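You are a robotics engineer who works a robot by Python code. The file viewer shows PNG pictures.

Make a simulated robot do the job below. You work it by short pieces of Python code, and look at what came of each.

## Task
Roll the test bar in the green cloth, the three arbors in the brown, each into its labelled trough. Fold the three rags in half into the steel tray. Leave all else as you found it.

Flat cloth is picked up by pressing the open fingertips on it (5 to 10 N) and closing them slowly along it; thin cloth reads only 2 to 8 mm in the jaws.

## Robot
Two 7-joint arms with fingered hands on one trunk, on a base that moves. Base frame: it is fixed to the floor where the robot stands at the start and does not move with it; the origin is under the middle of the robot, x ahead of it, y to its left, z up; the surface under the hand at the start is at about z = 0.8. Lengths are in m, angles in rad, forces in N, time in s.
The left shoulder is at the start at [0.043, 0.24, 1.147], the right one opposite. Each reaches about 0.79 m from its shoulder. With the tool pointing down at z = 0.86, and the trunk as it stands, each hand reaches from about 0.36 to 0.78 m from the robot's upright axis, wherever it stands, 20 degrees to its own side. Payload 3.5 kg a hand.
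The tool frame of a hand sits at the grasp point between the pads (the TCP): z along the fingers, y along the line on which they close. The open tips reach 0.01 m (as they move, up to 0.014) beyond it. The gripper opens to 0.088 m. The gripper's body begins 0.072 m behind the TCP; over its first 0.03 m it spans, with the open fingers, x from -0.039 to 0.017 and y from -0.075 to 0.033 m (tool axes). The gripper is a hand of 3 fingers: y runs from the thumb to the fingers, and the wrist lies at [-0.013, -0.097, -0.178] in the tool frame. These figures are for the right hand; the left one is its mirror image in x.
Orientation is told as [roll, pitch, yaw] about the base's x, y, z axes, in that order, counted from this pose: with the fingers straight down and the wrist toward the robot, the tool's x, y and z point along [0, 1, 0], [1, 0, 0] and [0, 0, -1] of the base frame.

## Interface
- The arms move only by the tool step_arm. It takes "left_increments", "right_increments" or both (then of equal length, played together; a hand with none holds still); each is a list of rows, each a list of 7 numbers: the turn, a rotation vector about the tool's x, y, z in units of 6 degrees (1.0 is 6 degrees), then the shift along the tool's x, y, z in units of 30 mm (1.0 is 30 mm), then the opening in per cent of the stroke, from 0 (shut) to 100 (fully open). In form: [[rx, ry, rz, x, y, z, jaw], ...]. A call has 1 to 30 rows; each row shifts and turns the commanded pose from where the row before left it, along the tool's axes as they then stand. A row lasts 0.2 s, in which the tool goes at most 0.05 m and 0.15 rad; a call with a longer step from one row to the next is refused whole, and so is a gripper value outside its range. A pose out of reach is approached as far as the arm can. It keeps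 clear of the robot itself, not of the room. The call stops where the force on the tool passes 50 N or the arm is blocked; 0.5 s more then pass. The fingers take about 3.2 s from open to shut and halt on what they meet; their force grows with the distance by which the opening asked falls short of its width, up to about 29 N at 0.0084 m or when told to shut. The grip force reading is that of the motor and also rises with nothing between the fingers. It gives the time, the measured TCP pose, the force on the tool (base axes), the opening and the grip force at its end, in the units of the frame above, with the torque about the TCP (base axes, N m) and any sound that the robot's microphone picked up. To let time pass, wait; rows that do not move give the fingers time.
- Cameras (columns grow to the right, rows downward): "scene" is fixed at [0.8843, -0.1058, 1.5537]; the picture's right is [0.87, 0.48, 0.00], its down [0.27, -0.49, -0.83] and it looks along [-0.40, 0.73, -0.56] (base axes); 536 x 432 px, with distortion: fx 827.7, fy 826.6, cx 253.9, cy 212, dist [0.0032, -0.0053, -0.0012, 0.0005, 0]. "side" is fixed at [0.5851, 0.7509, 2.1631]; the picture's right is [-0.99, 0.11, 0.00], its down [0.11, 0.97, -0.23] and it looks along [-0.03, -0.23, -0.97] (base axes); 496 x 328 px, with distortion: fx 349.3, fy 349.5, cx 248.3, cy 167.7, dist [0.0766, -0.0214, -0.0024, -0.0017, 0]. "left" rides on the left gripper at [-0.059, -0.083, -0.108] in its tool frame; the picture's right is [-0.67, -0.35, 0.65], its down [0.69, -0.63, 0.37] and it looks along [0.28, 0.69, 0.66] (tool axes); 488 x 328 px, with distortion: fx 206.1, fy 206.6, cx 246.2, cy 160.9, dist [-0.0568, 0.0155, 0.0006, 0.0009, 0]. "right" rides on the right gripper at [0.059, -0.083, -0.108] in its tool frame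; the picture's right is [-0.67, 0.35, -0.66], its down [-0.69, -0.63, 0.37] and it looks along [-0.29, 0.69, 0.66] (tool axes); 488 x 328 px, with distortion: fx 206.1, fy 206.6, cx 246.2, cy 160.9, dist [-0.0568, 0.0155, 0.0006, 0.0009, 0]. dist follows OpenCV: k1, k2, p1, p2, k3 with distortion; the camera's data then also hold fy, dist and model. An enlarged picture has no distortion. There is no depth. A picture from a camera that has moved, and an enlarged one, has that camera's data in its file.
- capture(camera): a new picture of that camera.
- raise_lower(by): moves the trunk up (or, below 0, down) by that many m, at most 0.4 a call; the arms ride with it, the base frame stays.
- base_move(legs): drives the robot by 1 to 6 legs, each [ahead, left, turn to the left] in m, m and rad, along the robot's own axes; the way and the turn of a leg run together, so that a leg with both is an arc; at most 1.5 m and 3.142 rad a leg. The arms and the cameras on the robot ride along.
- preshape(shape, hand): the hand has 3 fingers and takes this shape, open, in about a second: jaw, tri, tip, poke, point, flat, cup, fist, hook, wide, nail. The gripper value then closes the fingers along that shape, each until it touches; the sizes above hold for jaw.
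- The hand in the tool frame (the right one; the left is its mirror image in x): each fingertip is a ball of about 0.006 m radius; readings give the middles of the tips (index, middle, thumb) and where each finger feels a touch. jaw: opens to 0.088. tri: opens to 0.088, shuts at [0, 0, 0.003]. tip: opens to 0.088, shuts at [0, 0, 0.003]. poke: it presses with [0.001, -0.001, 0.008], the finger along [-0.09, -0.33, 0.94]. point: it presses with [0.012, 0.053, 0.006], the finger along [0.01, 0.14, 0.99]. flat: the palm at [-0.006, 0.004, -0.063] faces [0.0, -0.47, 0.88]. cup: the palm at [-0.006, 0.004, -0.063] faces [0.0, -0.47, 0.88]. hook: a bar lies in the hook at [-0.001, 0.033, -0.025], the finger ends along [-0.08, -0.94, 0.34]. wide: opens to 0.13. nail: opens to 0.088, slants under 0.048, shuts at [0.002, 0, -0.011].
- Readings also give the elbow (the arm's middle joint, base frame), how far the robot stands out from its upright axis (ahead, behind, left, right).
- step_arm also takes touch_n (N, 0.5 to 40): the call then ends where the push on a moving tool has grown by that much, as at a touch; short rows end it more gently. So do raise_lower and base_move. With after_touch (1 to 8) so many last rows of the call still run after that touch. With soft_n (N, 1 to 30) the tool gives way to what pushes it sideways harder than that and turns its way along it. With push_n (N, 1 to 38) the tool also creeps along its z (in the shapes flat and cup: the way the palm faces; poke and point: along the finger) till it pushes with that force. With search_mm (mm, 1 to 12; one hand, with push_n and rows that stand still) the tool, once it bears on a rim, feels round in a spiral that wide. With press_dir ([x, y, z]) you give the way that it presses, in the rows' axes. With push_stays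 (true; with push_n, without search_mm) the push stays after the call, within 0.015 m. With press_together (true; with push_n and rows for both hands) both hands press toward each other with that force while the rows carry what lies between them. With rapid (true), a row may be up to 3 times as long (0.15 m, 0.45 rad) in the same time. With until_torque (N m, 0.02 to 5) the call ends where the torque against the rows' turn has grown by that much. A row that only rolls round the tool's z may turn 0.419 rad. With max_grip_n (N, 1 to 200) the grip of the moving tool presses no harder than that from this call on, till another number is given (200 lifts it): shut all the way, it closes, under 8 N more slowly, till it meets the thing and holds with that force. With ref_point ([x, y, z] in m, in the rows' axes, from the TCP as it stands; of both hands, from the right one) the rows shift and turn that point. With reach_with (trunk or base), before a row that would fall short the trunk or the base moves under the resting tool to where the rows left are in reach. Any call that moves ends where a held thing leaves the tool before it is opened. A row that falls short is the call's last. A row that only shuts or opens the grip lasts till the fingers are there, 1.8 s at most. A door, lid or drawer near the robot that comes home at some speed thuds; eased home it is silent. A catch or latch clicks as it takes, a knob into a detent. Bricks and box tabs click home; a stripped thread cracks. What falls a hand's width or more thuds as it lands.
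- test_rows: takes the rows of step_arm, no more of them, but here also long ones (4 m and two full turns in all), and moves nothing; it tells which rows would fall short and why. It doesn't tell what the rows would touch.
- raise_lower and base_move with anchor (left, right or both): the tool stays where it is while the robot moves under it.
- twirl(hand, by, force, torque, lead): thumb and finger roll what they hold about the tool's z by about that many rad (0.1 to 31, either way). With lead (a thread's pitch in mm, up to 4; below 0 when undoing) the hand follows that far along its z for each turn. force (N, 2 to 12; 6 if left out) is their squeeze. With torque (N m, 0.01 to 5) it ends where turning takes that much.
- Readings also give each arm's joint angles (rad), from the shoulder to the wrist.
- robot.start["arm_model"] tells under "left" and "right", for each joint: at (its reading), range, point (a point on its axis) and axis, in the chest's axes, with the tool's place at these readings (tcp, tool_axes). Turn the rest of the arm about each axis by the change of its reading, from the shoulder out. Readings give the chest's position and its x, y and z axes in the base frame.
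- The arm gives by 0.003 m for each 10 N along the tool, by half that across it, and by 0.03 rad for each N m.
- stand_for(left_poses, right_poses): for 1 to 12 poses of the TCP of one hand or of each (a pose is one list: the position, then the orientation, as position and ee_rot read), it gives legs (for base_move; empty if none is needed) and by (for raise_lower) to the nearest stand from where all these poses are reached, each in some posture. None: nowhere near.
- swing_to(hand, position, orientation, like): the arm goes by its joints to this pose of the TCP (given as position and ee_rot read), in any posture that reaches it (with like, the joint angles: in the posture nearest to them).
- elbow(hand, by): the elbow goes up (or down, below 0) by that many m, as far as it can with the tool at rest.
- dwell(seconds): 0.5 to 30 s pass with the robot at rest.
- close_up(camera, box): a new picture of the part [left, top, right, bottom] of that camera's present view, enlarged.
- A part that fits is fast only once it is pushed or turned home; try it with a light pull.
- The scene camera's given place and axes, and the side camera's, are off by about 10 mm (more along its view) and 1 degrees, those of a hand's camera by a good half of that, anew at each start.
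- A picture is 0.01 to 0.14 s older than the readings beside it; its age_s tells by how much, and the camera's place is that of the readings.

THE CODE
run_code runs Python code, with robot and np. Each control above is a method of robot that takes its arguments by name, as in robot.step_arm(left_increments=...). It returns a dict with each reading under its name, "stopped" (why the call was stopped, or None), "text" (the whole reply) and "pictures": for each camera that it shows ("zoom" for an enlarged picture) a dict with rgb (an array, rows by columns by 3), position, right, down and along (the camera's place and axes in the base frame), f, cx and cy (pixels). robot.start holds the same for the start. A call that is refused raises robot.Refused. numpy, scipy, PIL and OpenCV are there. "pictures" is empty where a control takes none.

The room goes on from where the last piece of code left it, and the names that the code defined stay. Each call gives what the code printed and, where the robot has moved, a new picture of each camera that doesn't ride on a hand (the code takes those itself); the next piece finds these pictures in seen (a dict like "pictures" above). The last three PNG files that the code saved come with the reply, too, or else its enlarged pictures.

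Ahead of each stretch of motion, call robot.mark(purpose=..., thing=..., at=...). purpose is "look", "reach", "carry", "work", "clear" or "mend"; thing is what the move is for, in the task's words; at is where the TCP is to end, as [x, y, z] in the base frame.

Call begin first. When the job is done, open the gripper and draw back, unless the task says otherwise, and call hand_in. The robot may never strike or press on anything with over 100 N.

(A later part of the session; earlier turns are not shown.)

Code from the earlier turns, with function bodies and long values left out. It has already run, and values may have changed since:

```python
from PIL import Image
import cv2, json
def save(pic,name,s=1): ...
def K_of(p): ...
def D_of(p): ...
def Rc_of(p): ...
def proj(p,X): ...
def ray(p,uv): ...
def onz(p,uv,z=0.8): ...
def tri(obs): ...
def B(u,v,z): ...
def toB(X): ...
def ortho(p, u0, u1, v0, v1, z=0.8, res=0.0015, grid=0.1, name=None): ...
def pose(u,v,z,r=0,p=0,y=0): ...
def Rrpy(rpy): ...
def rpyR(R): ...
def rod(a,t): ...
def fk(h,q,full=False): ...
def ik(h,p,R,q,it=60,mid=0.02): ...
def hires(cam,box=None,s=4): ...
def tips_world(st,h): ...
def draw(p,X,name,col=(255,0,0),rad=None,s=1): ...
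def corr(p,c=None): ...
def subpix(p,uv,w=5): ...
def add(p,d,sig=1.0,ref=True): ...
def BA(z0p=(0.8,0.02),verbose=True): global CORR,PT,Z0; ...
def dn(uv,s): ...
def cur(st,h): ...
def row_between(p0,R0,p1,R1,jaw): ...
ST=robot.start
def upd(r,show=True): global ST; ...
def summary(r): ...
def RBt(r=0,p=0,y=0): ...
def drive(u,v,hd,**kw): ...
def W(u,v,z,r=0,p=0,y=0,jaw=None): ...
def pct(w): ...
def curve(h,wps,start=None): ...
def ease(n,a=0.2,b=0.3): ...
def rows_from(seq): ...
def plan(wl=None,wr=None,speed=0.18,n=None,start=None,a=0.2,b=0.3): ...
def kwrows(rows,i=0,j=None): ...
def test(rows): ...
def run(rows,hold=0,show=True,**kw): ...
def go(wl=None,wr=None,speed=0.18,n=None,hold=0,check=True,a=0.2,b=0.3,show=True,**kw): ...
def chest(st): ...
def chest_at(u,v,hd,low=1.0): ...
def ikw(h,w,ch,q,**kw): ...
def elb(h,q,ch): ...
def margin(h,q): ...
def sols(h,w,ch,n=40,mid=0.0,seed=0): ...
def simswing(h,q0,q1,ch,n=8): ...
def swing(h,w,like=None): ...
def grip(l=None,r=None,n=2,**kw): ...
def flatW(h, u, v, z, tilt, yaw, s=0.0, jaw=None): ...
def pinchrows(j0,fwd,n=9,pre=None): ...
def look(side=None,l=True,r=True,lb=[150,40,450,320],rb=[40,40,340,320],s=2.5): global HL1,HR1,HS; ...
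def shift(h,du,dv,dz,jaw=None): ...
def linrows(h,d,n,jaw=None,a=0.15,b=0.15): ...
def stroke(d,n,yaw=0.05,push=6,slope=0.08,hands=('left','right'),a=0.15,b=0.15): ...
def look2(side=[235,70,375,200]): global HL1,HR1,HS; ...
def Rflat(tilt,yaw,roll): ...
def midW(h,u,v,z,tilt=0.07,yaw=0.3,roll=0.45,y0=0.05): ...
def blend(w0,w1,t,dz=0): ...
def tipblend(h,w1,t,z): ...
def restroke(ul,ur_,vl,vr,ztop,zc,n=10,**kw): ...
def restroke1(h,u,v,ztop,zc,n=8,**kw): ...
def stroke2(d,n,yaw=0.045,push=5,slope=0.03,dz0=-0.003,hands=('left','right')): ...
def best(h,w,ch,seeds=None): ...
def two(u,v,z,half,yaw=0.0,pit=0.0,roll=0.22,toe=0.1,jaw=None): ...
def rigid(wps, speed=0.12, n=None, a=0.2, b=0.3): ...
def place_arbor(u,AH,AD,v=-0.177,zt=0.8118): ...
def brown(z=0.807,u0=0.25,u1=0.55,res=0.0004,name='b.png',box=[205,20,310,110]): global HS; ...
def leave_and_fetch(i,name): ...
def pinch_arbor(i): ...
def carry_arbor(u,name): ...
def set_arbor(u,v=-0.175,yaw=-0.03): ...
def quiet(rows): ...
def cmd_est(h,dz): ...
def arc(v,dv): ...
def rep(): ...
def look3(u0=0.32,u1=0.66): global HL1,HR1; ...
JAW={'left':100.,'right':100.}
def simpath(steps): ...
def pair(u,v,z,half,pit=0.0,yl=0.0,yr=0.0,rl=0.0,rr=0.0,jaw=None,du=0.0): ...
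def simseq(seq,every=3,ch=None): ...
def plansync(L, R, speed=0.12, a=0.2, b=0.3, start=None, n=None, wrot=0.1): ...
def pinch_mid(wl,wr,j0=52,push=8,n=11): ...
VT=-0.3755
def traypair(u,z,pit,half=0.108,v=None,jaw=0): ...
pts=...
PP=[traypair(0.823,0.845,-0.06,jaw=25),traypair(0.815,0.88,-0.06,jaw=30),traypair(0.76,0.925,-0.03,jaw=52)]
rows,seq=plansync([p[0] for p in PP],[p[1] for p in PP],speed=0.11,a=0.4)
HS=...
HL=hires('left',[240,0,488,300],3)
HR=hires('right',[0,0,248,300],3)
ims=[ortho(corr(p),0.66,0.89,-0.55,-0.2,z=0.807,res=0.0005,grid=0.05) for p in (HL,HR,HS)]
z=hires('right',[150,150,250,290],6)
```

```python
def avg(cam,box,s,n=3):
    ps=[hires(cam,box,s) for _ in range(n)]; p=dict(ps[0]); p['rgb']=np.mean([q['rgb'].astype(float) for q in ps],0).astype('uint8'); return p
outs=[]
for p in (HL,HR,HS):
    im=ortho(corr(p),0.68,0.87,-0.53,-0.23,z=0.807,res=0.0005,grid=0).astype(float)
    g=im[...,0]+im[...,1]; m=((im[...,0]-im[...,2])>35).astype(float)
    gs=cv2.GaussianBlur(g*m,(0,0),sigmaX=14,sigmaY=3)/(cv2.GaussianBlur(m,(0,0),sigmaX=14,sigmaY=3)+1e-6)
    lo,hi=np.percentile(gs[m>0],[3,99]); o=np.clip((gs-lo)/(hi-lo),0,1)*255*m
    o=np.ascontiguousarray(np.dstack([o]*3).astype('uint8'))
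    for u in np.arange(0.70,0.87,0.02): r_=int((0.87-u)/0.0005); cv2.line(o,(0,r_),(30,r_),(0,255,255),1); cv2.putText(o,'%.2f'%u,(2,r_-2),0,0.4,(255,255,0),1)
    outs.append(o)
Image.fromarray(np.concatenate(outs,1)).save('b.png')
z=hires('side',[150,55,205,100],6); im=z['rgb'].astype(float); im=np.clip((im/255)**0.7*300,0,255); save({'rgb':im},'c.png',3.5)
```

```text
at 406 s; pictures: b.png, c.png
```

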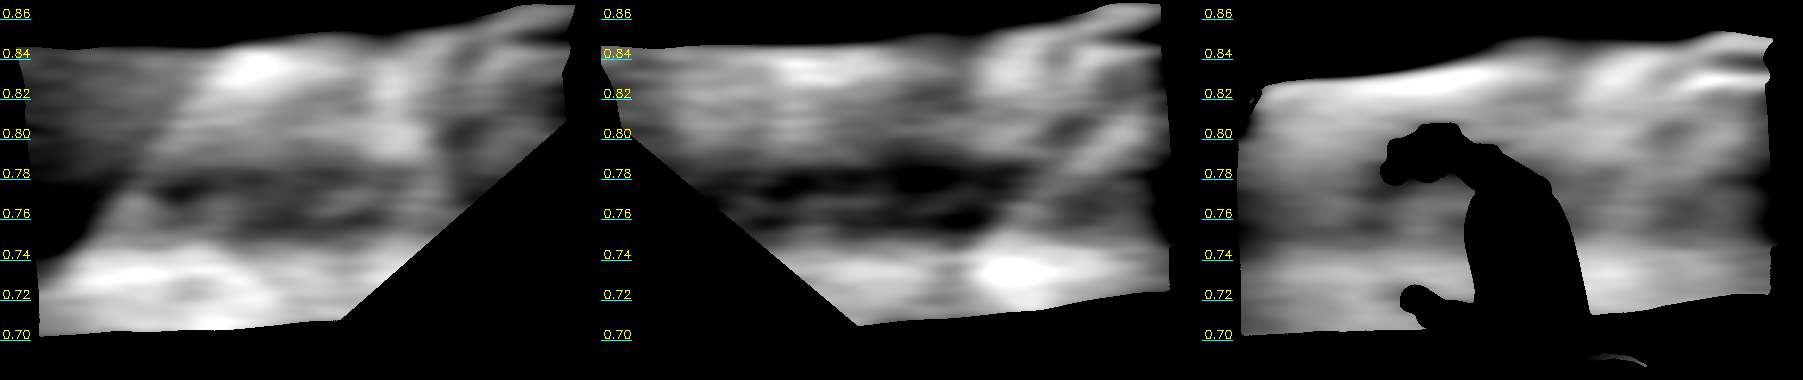

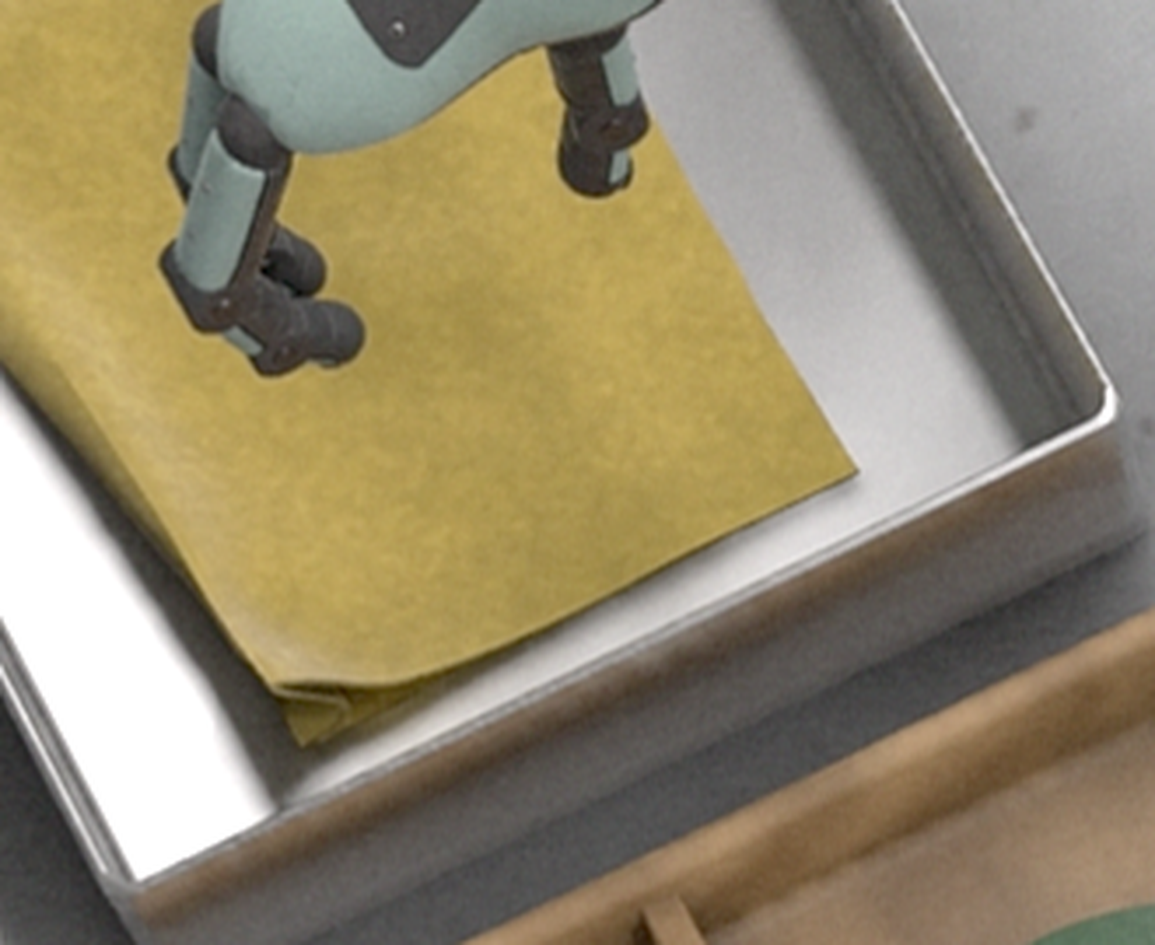

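```python
ZS=hires('side',[150,55,205,100],6)
ZL=hires('left',[240,150,340,230],6); ZR=hires('right',[0,0,100,80],6)
save({'rgb':np.concatenate([ZL['rgb'],ZR['rgb']],1)},'a.png')
save(ZS,'c.png',3.5)
```

```text
at 406 s; pictures: a.png, c.png
```

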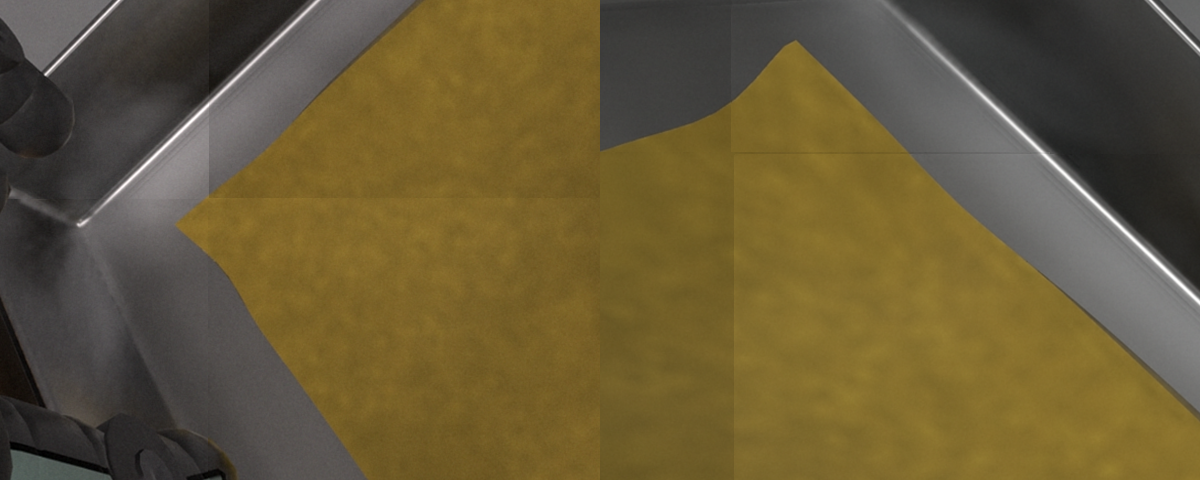

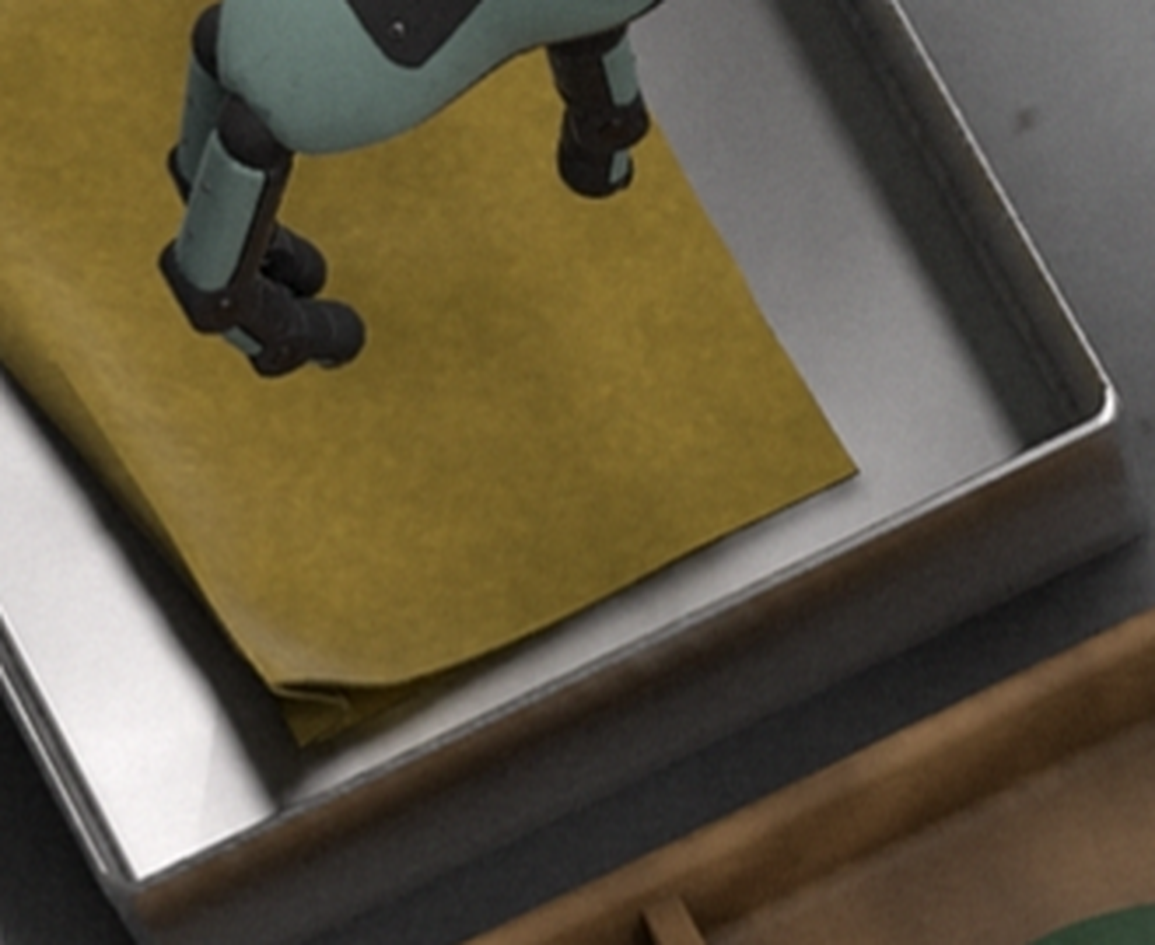

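```python
X,e=tri([(corr(ZL),(176,225)),(corr(ZR),(796-600,41)),(corr(ZS),(274/3.5,688/3.5))]); print('apex',toB(X).round(4),e)
print('lower fold',toB(onz(corr(ZS),[(302/3.5,745/3.5)],0.806)).round(4))
print('valley',[toB(onz(corr(ZS),[(350/3.5,712/3.5)],z)).round(4) for z in (0.81,0.815,0.82)])
# the far inner foot of the tray wall
X,e=tri([(corr(ZL),(80,225)),(corr(ZR),(872-600,-5))]); print('wall foot',toB(X).round(4),e)
print(toB(onz(corr(ZL),[(80,225),(350,0)],0.8035)).round(4))
```

```text
apex [ 0.827  -0.2471  0.8316] [array([-0.5, -0.4]), array([-8.2,  0. ]), array([-1.3, -0.2])]
lower fold [[ 0.8266 -0.2468  0.806 ]]
valley [array([[ 0.8151, -0.2467,  0.81  ]]), array([[ 0.8151, -0.244 ,  0.815 ]]), array([[ 0.8151, -0.2413,  0.82  ]])]
wall foot [ 0.8745 -0.2097  0.7981] [array([0.3, 0.3]), array([ 0.5, -0.4])]
[[ 0.87   -0.2123  0.8035]
 [ 0.864  -0.3041  0.8035]]
at 406 s; pictures: none, as the robot has not moved
```

```python
robot.mark(purpose='mend',thing='yellow rag',at=B(0.843,-0.266,0.822).tolist())
rows,seq=plan([W(0.805,-0.266,0.885,0,-0.06,0.012,36),W(0.821,-0.266,0.852,0,-0.08,0.012,32),W(0.821,-0.266,0.8205,0,-0.08,0.012,32)],None,speed=0.1)
if test(rows):
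    r=run(rows,hold=1)
    z0=hires('side',[150,55,205,100],6)
    rr=[[0,0,0,0,-0.0005/0.03,0,float(j)] for j in np.linspace(32,0,6)[1:]]+[[0,0,0,0,0,0,0.]]*3
    r=run({'left':rr}); print(toB(tips_world(ST,'left')).round(4))
    z=hires('side',[150,55,205,100],6); save({'rgb':np.concatenate([z0['rgb'],z['rgb']],1)},'c.png',2.5)
    c=hires('left',[170,130,320,260],4); save(c,'a.png',1.4)
```

```text
9 rows: ['every row is in reach']
t=407.7 stopped: None
  left pos [ 0.8212 -0.2667  0.8209] rpy [ 0.002 -0.084  0.008] F [ 0.9 -0.  -1.2] T [ 0.    0.03 -0.05] w 0.0277 gf 0.0 q [ 2.09  0.79 -1.44  1.09  1.56 -1.25  1.24]
  right pos [ 0.7616 -0.4844  0.9245] rpy [ 0.003 -0.026  0.01 ] F [ 0.9 -1.8 -1.5] T [ 0.35 -0.05  0.05] w 0.0436 gf 0.1 q [ 2.44  0.9  -1.69  1.26  1.93 -1.37  1.33]
  base [ 0.0206 -0.3869] 0.011 chest [ 0.1277 -0.3868  0.9365] pitch 0.452 [-0.043, 0.412]
  > left joints allow a turn about the tool's z of: [1.047, -0.873]
t=411.1 stopped: None
  left pos [ 0.8189 -0.2668  0.821 ] rpy [ 0.002 -0.084  0.01 ] F [ 0.8  0.1 -1.1] T [-0.    0.1  -0.12] w 0.0034 gf 28.8 q [ 2.09  0.8  -1.44  1.1   1.55 -1.25  1.25]
  right pos [ 0.7616 -0.4845  0.9245] rpy [ 0.003 -0.026  0.01 ] F [ 0.8 -1.8 -1.4] T [ 0.34 -0.04  0.06] w 0.0436 gf 0.1 q [ 2.44  0.9  -1.69  1.26  1.93 -1.37  1.32]
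  base [ 0.0206 -0.3869] 0.011 chest [ 0.1275 -0.3869  0.9365] pitch 0.452 [-0.043, 0.412]
  > left joints allow a turn about the tool's z of: [1.047, -0.873]
[[ 0.8263 -0.2703  0.8192]
 [ 0.8257 -0.2573  0.8191]
 [ 0.8158 -0.2669  0.8193]]
at 411 s; pictures: scene, side, c.png, a.png
```

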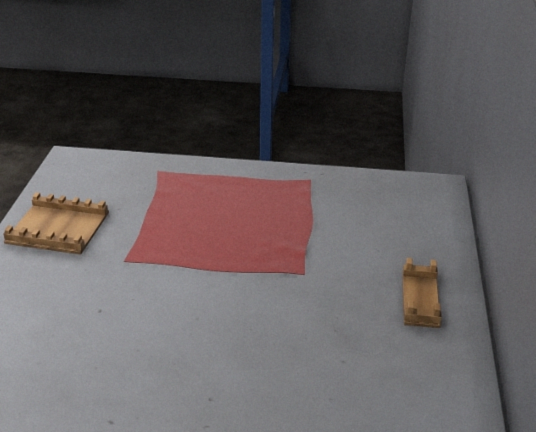

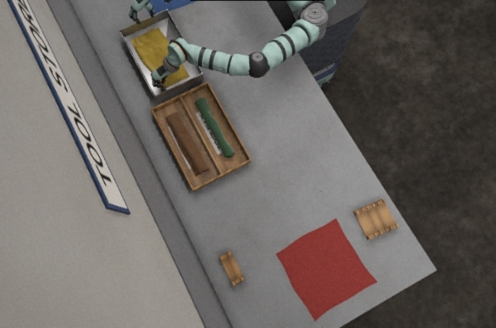

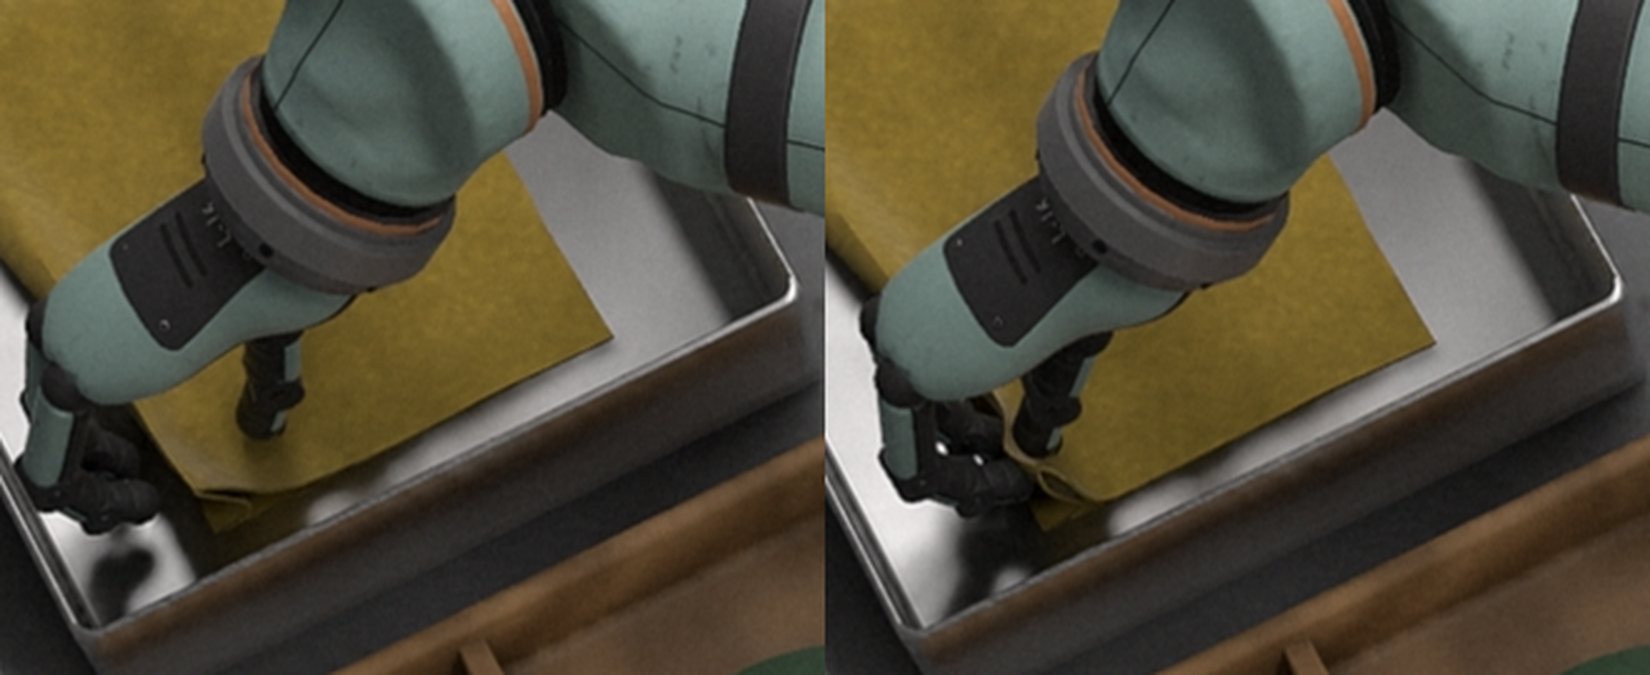

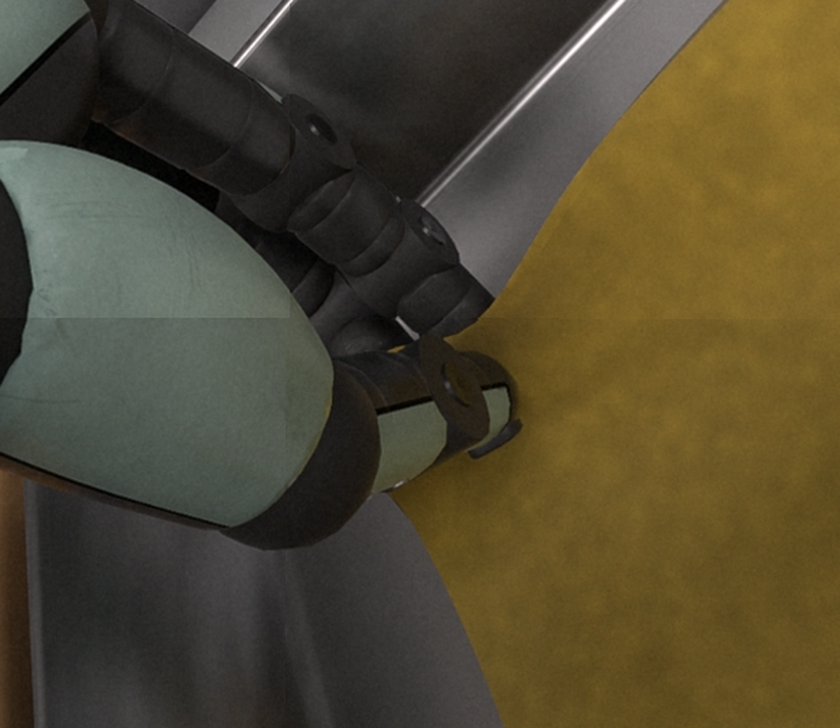

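```python
rows,seq=plan([W(0.828,-0.2668,0.826,0,-0.25,0.01,0),W(0.8435,-0.2665,0.825,0,-0.47,0.01,0)],None,speed=0.07)
if test(rows):
    r=run(rows,hold=2); print(toB(tips_world(ST,'left')).round(4))
    z=hires('side',[135,45,205,105],6); save(z,'c.png',2.7)
    c=hires('right',[0,0,248,300],3); save(c,'a.png')
    ortho(corr(z),0.66,0.89,-0.4,-0.2,z=0.807,res=0.0003,grid=0.02,name='b.png')
```

```text
10 rows: ['every row is in reach']
t=413.6 stopped: None
  left pos [ 0.8434 -0.2658  0.8246] rpy [ 0.002 -0.466  0.009] F [-0.5  0.7 -1.9] T [-0.13 -0.26 -0.13] w 0.0032 gf 29.4 q [ 2.02  0.87 -1.49  1.33  0.94 -1.06  1.64]
  right pos [ 0.7616 -0.4844  0.9245] rpy [ 0.003 -0.026  0.01 ] F [ 1.2 -1.2 -0.8] T [ 0.32 -0.01 -0.07] w 0.0436 gf 0.1 q [ 2.44  0.9  -1.69  1.26  1.92 -1.37  1.32]
  base [ 0.0206 -0.3869] 0.011 chest [ 0.1272 -0.3867  0.9373] pitch 0.45 [-0.043, 0.412]
  > left joints allow a turn about the tool's z of: [0.524, -1.222]
[[ 0.8503 -0.272   0.8246]
 [ 0.8501 -0.2577  0.8262]
 [ 0.8413 -0.2669  0.8229]]
at 414 s; pictures: scene, side, c.png, a.png, b.png
```

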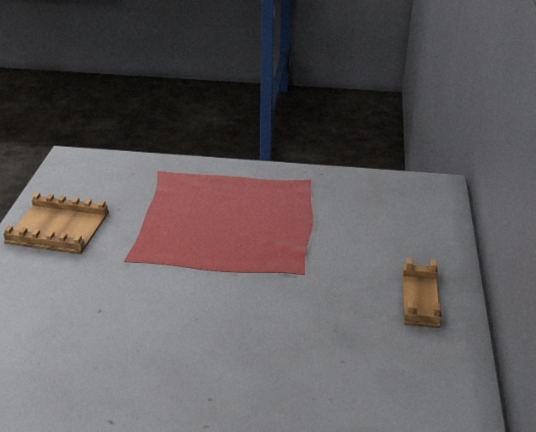

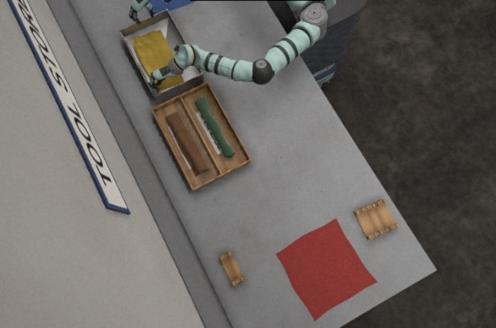

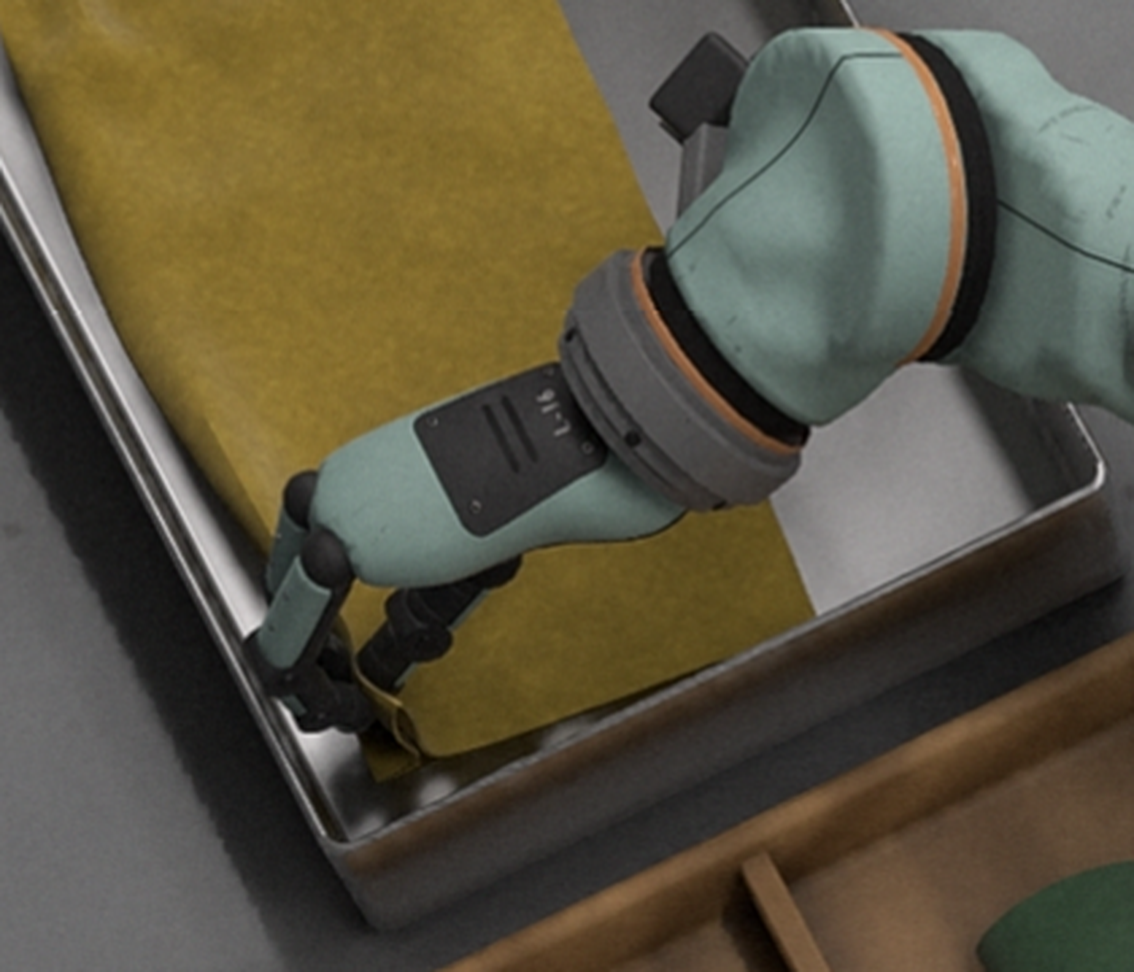

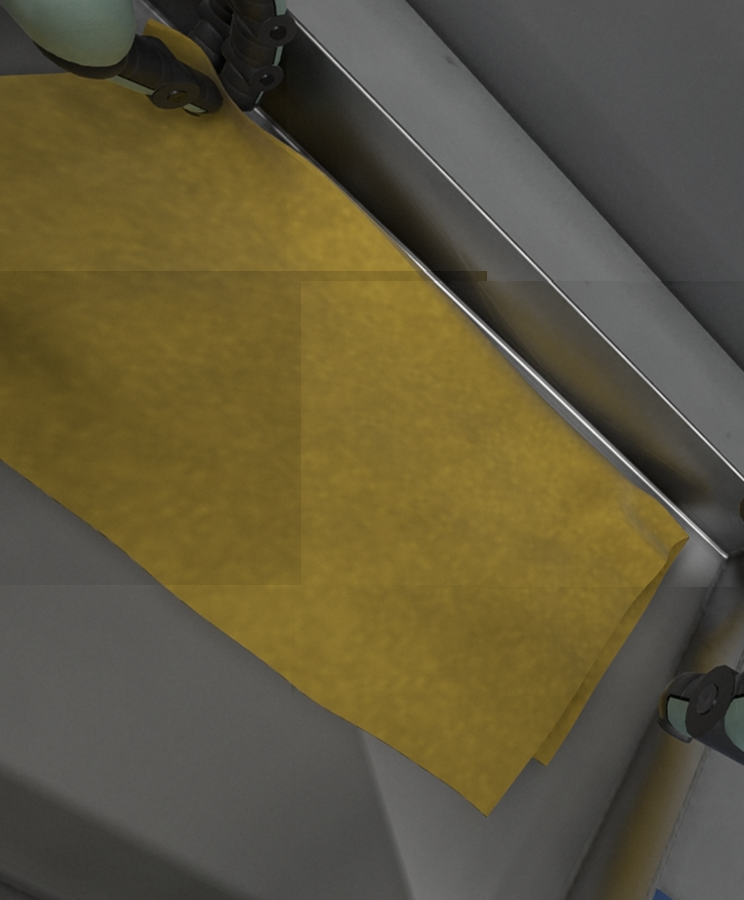

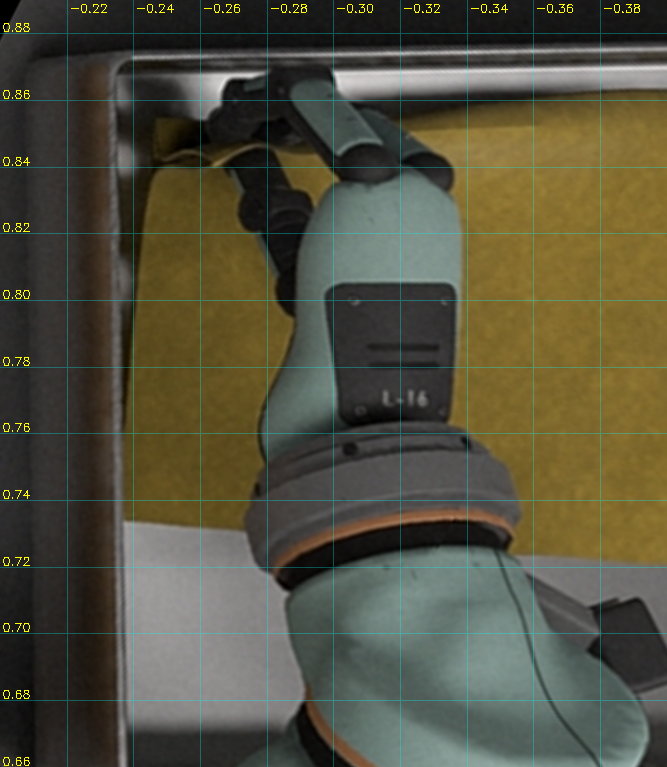

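```python
robot.mark(purpose='mend',thing='yellow rag',at=B(0.80,-0.485,0.8135).tolist())
Lh=cur(ST,'left'); Lh=(Lh[0],Lh[1],0)
L=[Lh,Lh,W(0.838,-0.2665,0.824,0,-0.42,0.01,0),W(0.797,-0.269,0.822,0,-0.1,0.01,0)]
R=[W(0.795,-0.485,0.865,0,-0.02,0.01,36),W(0.803,-0.485,0.8165,0,-0.015,0.01,30),W(0.797,-0.485,0.8145,0,-0.015,0.01,30),W(0.757,-0.485,0.8145,0,-0.015,0.01,30)]
rows,seq=plansync(L,R,speed=0.07)
if test(rows):
    r=run(rows,hold=2)
    for h in JAW: print(h,toB(tips_world(ST,h)).round(4).tolist())
    z=hires('side',[110,0,215,105],6); save(z,'c.png',1.6)
    HL=hires('left',None,1.5); HR=hires('right',None,1.5)
    save({'rgb':np.concatenate([HL['rgb'],HR['rgb']],1)},'a.png')
    ortho(corr(z),0.65,0.89,-0.56,-0.2,z=0.807,res=0.0004,grid=0.02,name='b.png')
```

```text
19 rows: ['every row is in reach']
t=418.0 stopped: None
  left pos [ 0.7971 -0.2694  0.8225] rpy [-0.003 -0.103  0.008] F [ 1.   0.6 -1.7] T [-0.06  0.02 -0.11] w 0.0032 gf 28.8 q [ 2.11  0.86 -1.49  1.27  1.52 -1.25  1.38]
  right pos [ 0.7566 -0.4852  0.8161] rpy [ 0.    -0.016  0.011] F [ 1.6 -1.7  3. ] T [ 0.39  0.11 -0.01] w 0.0256 gf 0.1 q [ 2.28  0.91 -1.76  1.42  1.69 -1.18  1.46]
  base [ 0.0206 -0.3869] 0.011 chest [ 0.1263 -0.3867  0.9381] pitch 0.448 [-0.043, 0.412]
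  > left joints allow a turn about the tool's z of: [1.222, -1.222]
  > right joints allow a turn about the tool's z of: [1.396, -1.571]
left [[0.8035, -0.2757, 0.8202], [0.8038, -0.2614, 0.8216], [0.7944, -0.2705, 0.8217]]
right [[0.7767, -0.4796, 0.8129], [0.7758, -0.4941, 0.8139], [0.7357, -0.4853, 0.8126]]
at 418 s; pictures: scene, side, c.png, a.png, b.png
```

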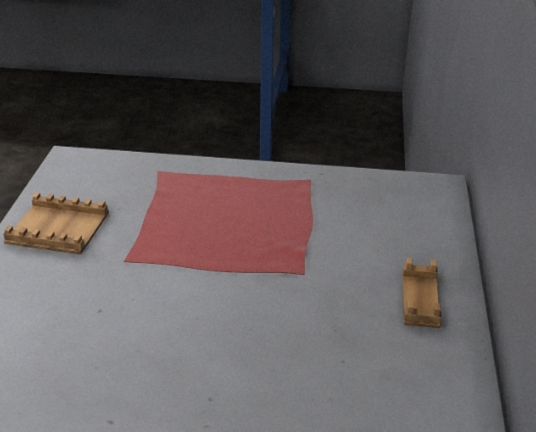

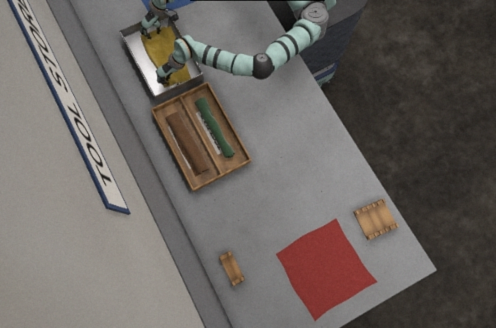

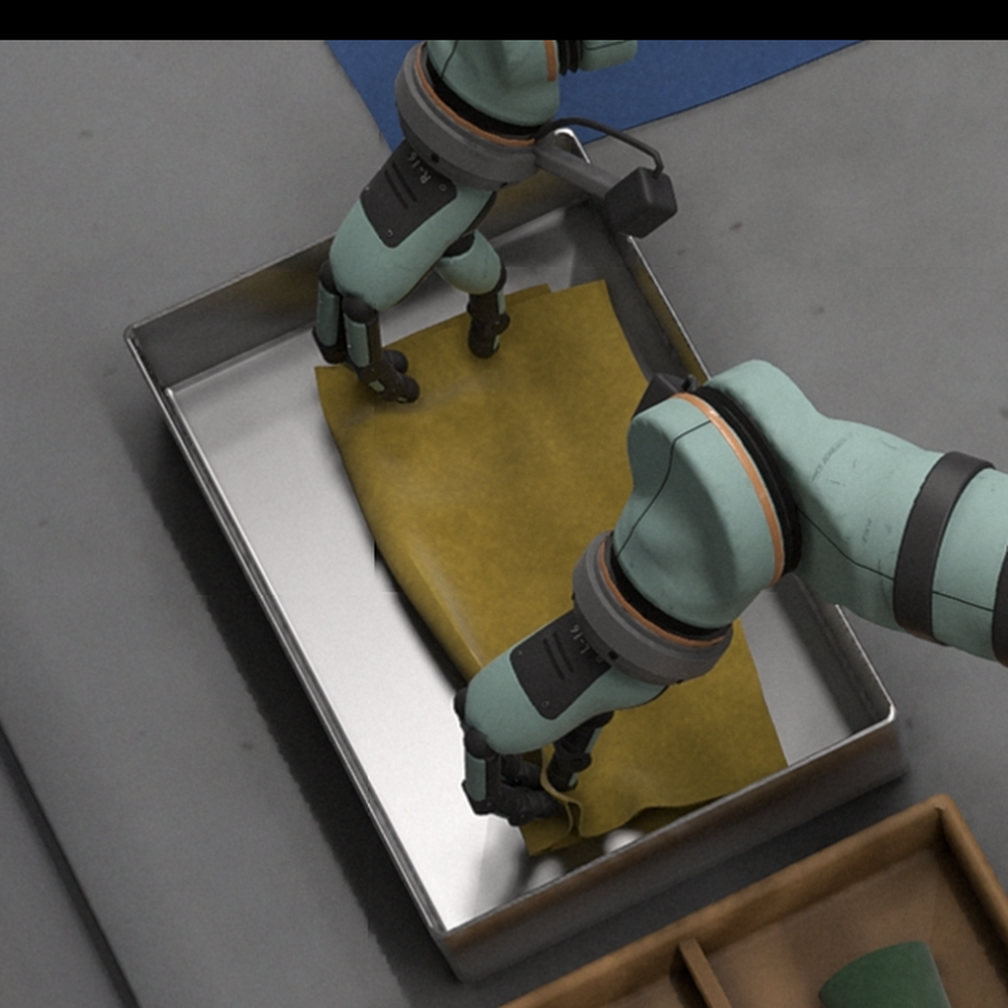

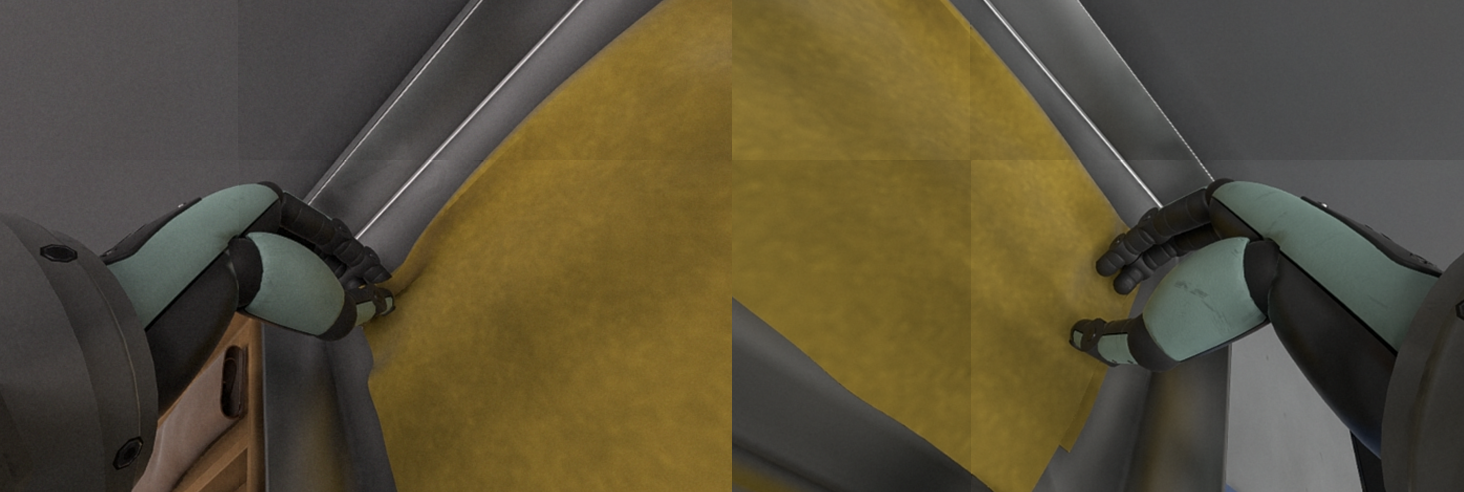

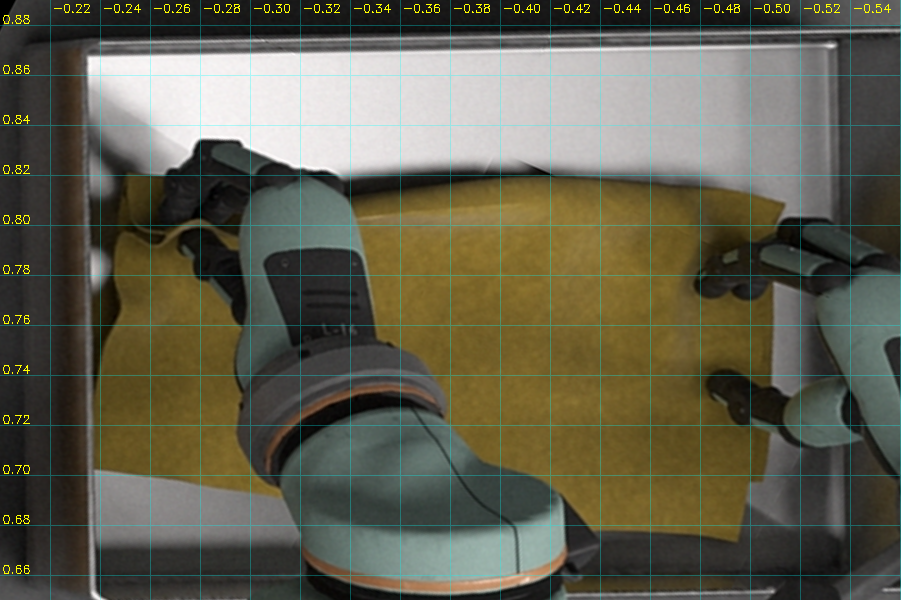

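```python
rows,seq=plan(None,[W(0.762,-0.485,0.828,0,0.0,0.01,34),W(0.797,-0.4835,0.834,0,0.05,0.01,34),W(0.807,-0.4835,0.826,0,0.06,0.01,34),W(0.807,-0.4835,0.8145,0,0.06,0.01,34)],speed=0.07)
if test(rows):
    r=run(rows,hold=1); print(toB(tips_world(ST,'right')).round(4).tolist())
    c0=hires('right',[170,130,320,260],4); z0=hires('side',[125,15,185,65],6)
    rr=[[0,0,0,0,-0.001/0.03,0,float(j)] for j in np.linspace(34,0,8)[1:]]+[[0,0,0,0,0,0,0.]]*3
    r=run({'right':rr}); print(toB(tips_world(ST,'right')).round(4).tolist())
    c=hires('right',[170,130,320,260],4); save({'rgb':np.concatenate([c0['rgb'],c['rgb']],1)},'a.png',1.3)
    z=hires('side',[125,15,185,65],6); save({'rgb':np.concatenate([z0['rgb'],z['rgb']],1)},'c.png',2.2)
```

```text
8 rows: ['every row is in reach']
t=420.1 stopped: None
  left pos [ 0.797  -0.2694  0.8227] rpy [-0.003 -0.105  0.008] F [ 0.2  0.8 -2.4] T [-0.06 -0.1  -0.13] w 0.0032 gf 29.2 q [ 2.11  0.87 -1.49  1.27  1.52 -1.25  1.38]
  right pos [ 0.8083 -0.4828  0.8157] rpy [0.003 0.061 0.013] F [ 1.6 -1.5  4.6] T [ 0.31 -0.06  0.11] w 0.0286 gf 0.0 q [ 2.2   0.72 -1.66  0.96  1.88 -1.24  1.14]
  base [ 0.0206 -0.3869] 0.011 chest [ 0.1262 -0.3867  0.9383] pitch 0.448 [-0.043, 0.412]
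  > right_touch: [[0.0081, 0.0224, 0.0094], -, -]
  > right joints allow a turn about the tool's z of: [0.698, -0.873]
[[0.828, -0.4771, 0.811], [0.8289, -0.4913, 0.811], [0.7862, -0.4836, 0.8136]]
t=422.6 stopped: None
  left pos [ 0.7973 -0.2695  0.822 ] rpy [-0.003 -0.103  0.008] F [-1.2 -0.5 -1.1] T [-0.07 -0.24 -0.01] w 0.0032 gf 29.3 q [ 2.11  0.86 -1.49  1.27  1.52 -1.25  1.38]
  right pos [ 0.8007 -0.4828  0.8131] rpy [-0.     0.066  0.013] F [ 1.1  0.  -0.3] T [0.04 0.15 0.05] w 0.002 gf 28.9 q [ 2.21  0.74 -1.67  1.02  1.87 -1.24  1.18]
  base [ 0.0206 -0.3869] 0.011 chest [ 0.1267 -0.3867  0.9379] pitch 0.449 [-0.043, 0.412]
  > right joints allow a turn about the tool's z of: [0.873, -0.873]
[[0.7994, -0.4781, 0.8128], [0.8044, -0.4925, 0.8111], [0.8069, -0.4845, 0.8162]]
at 423 s; pictures: scene, side, a.png, c.png
```

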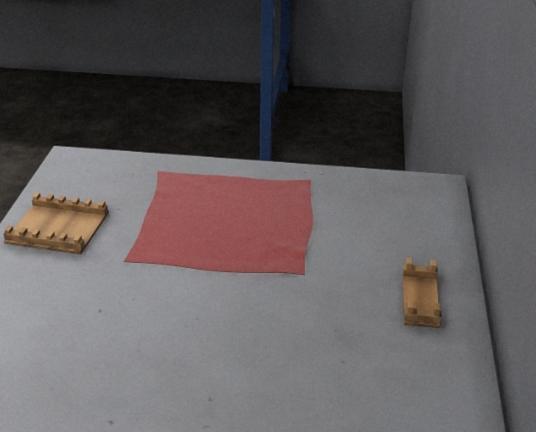

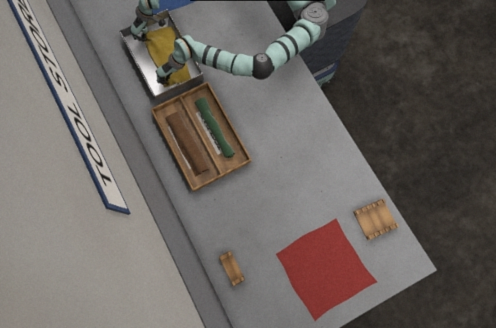

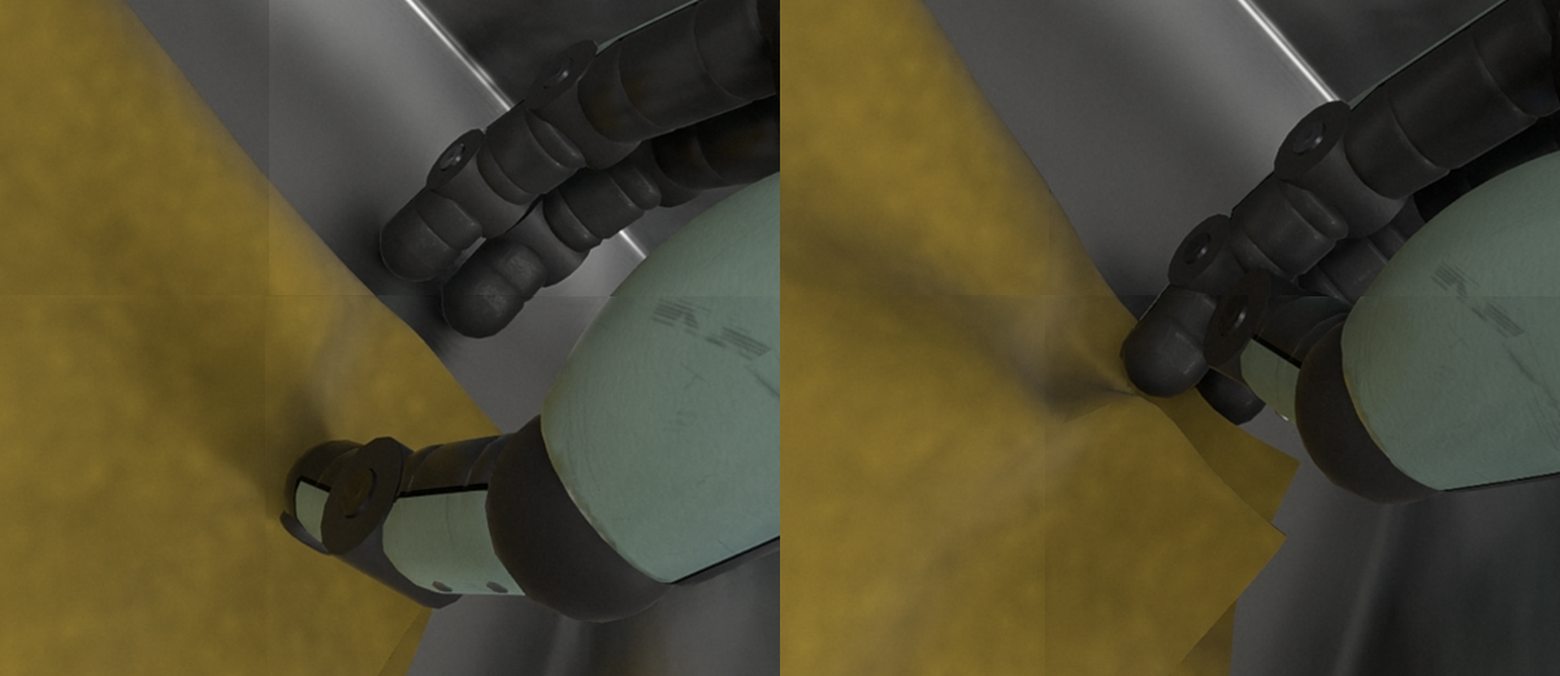

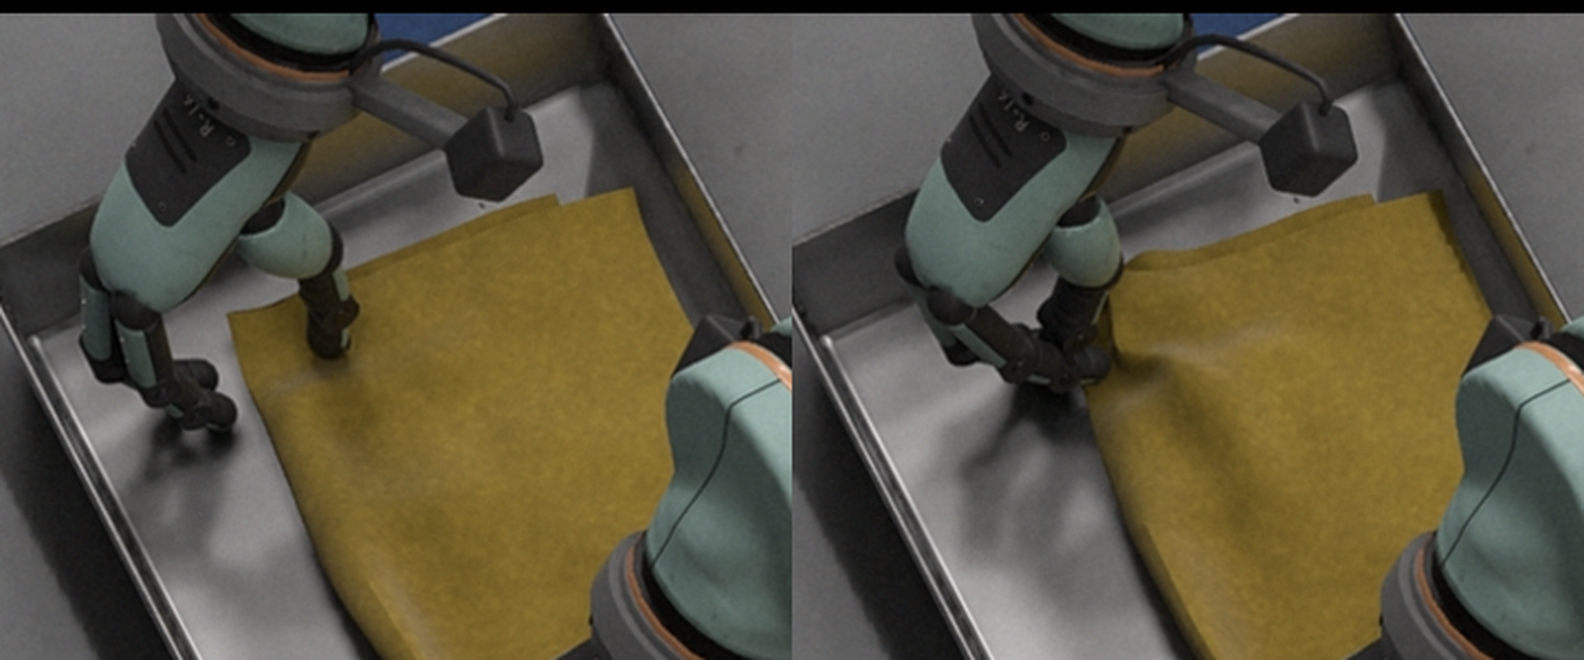

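```python
rows,seq=plan(None,[shift('right',0.002,0,0.012,2),W(0.80,-0.4835,0.842,0,0.0,0.01,40)],speed=0.06)
if test(rows):
    r=run(rows,hold=2)
    c=hires('right',[120,100,320,280],4); save(c,'a.png',1.3)
    z=hires('side',[110,0,215,105],6); save(z,'c.png',1.6)
    ims=[ortho(corr(p),0.65,0.89,-0.56,-0.36,z=0.809,res=0.0004,grid=0.02) for p in (z,c)]
    Image.fromarray(np.concatenate(ims,1)).save('b.png')
```

```text
5 rows: ['every row is in reach']
t=424.8 stopped: None
  left pos [ 0.7973 -0.2696  0.8225] rpy [-0.003 -0.103  0.008] F [ 0.5  0.8 -1.6] T [-0.19 -0.02 -0.13] w 0.0032 gf 28.8 q [ 2.11  0.87 -1.49  1.27  1.52 -1.25  1.38]
  right pos [ 0.7996 -0.4837  0.8424] rpy [-0.    -0.002  0.011] F [-1.1 -2.7 -1.8] T [ 0.4  -0.19 -0.04] w 0.036 gf 0.0 q [ 2.28  0.79 -1.71  1.11  1.83 -1.22  1.23]
  base [ 0.0206 -0.3869] 0.011 chest [ 0.1271 -0.3868  0.9375] pitch 0.45 [-0.043, 0.412]
  > right joints allow a turn about the tool's z of: [0.873, -1.047]
at 425 s; pictures: scene, side, a.png, c.png, b.png
```

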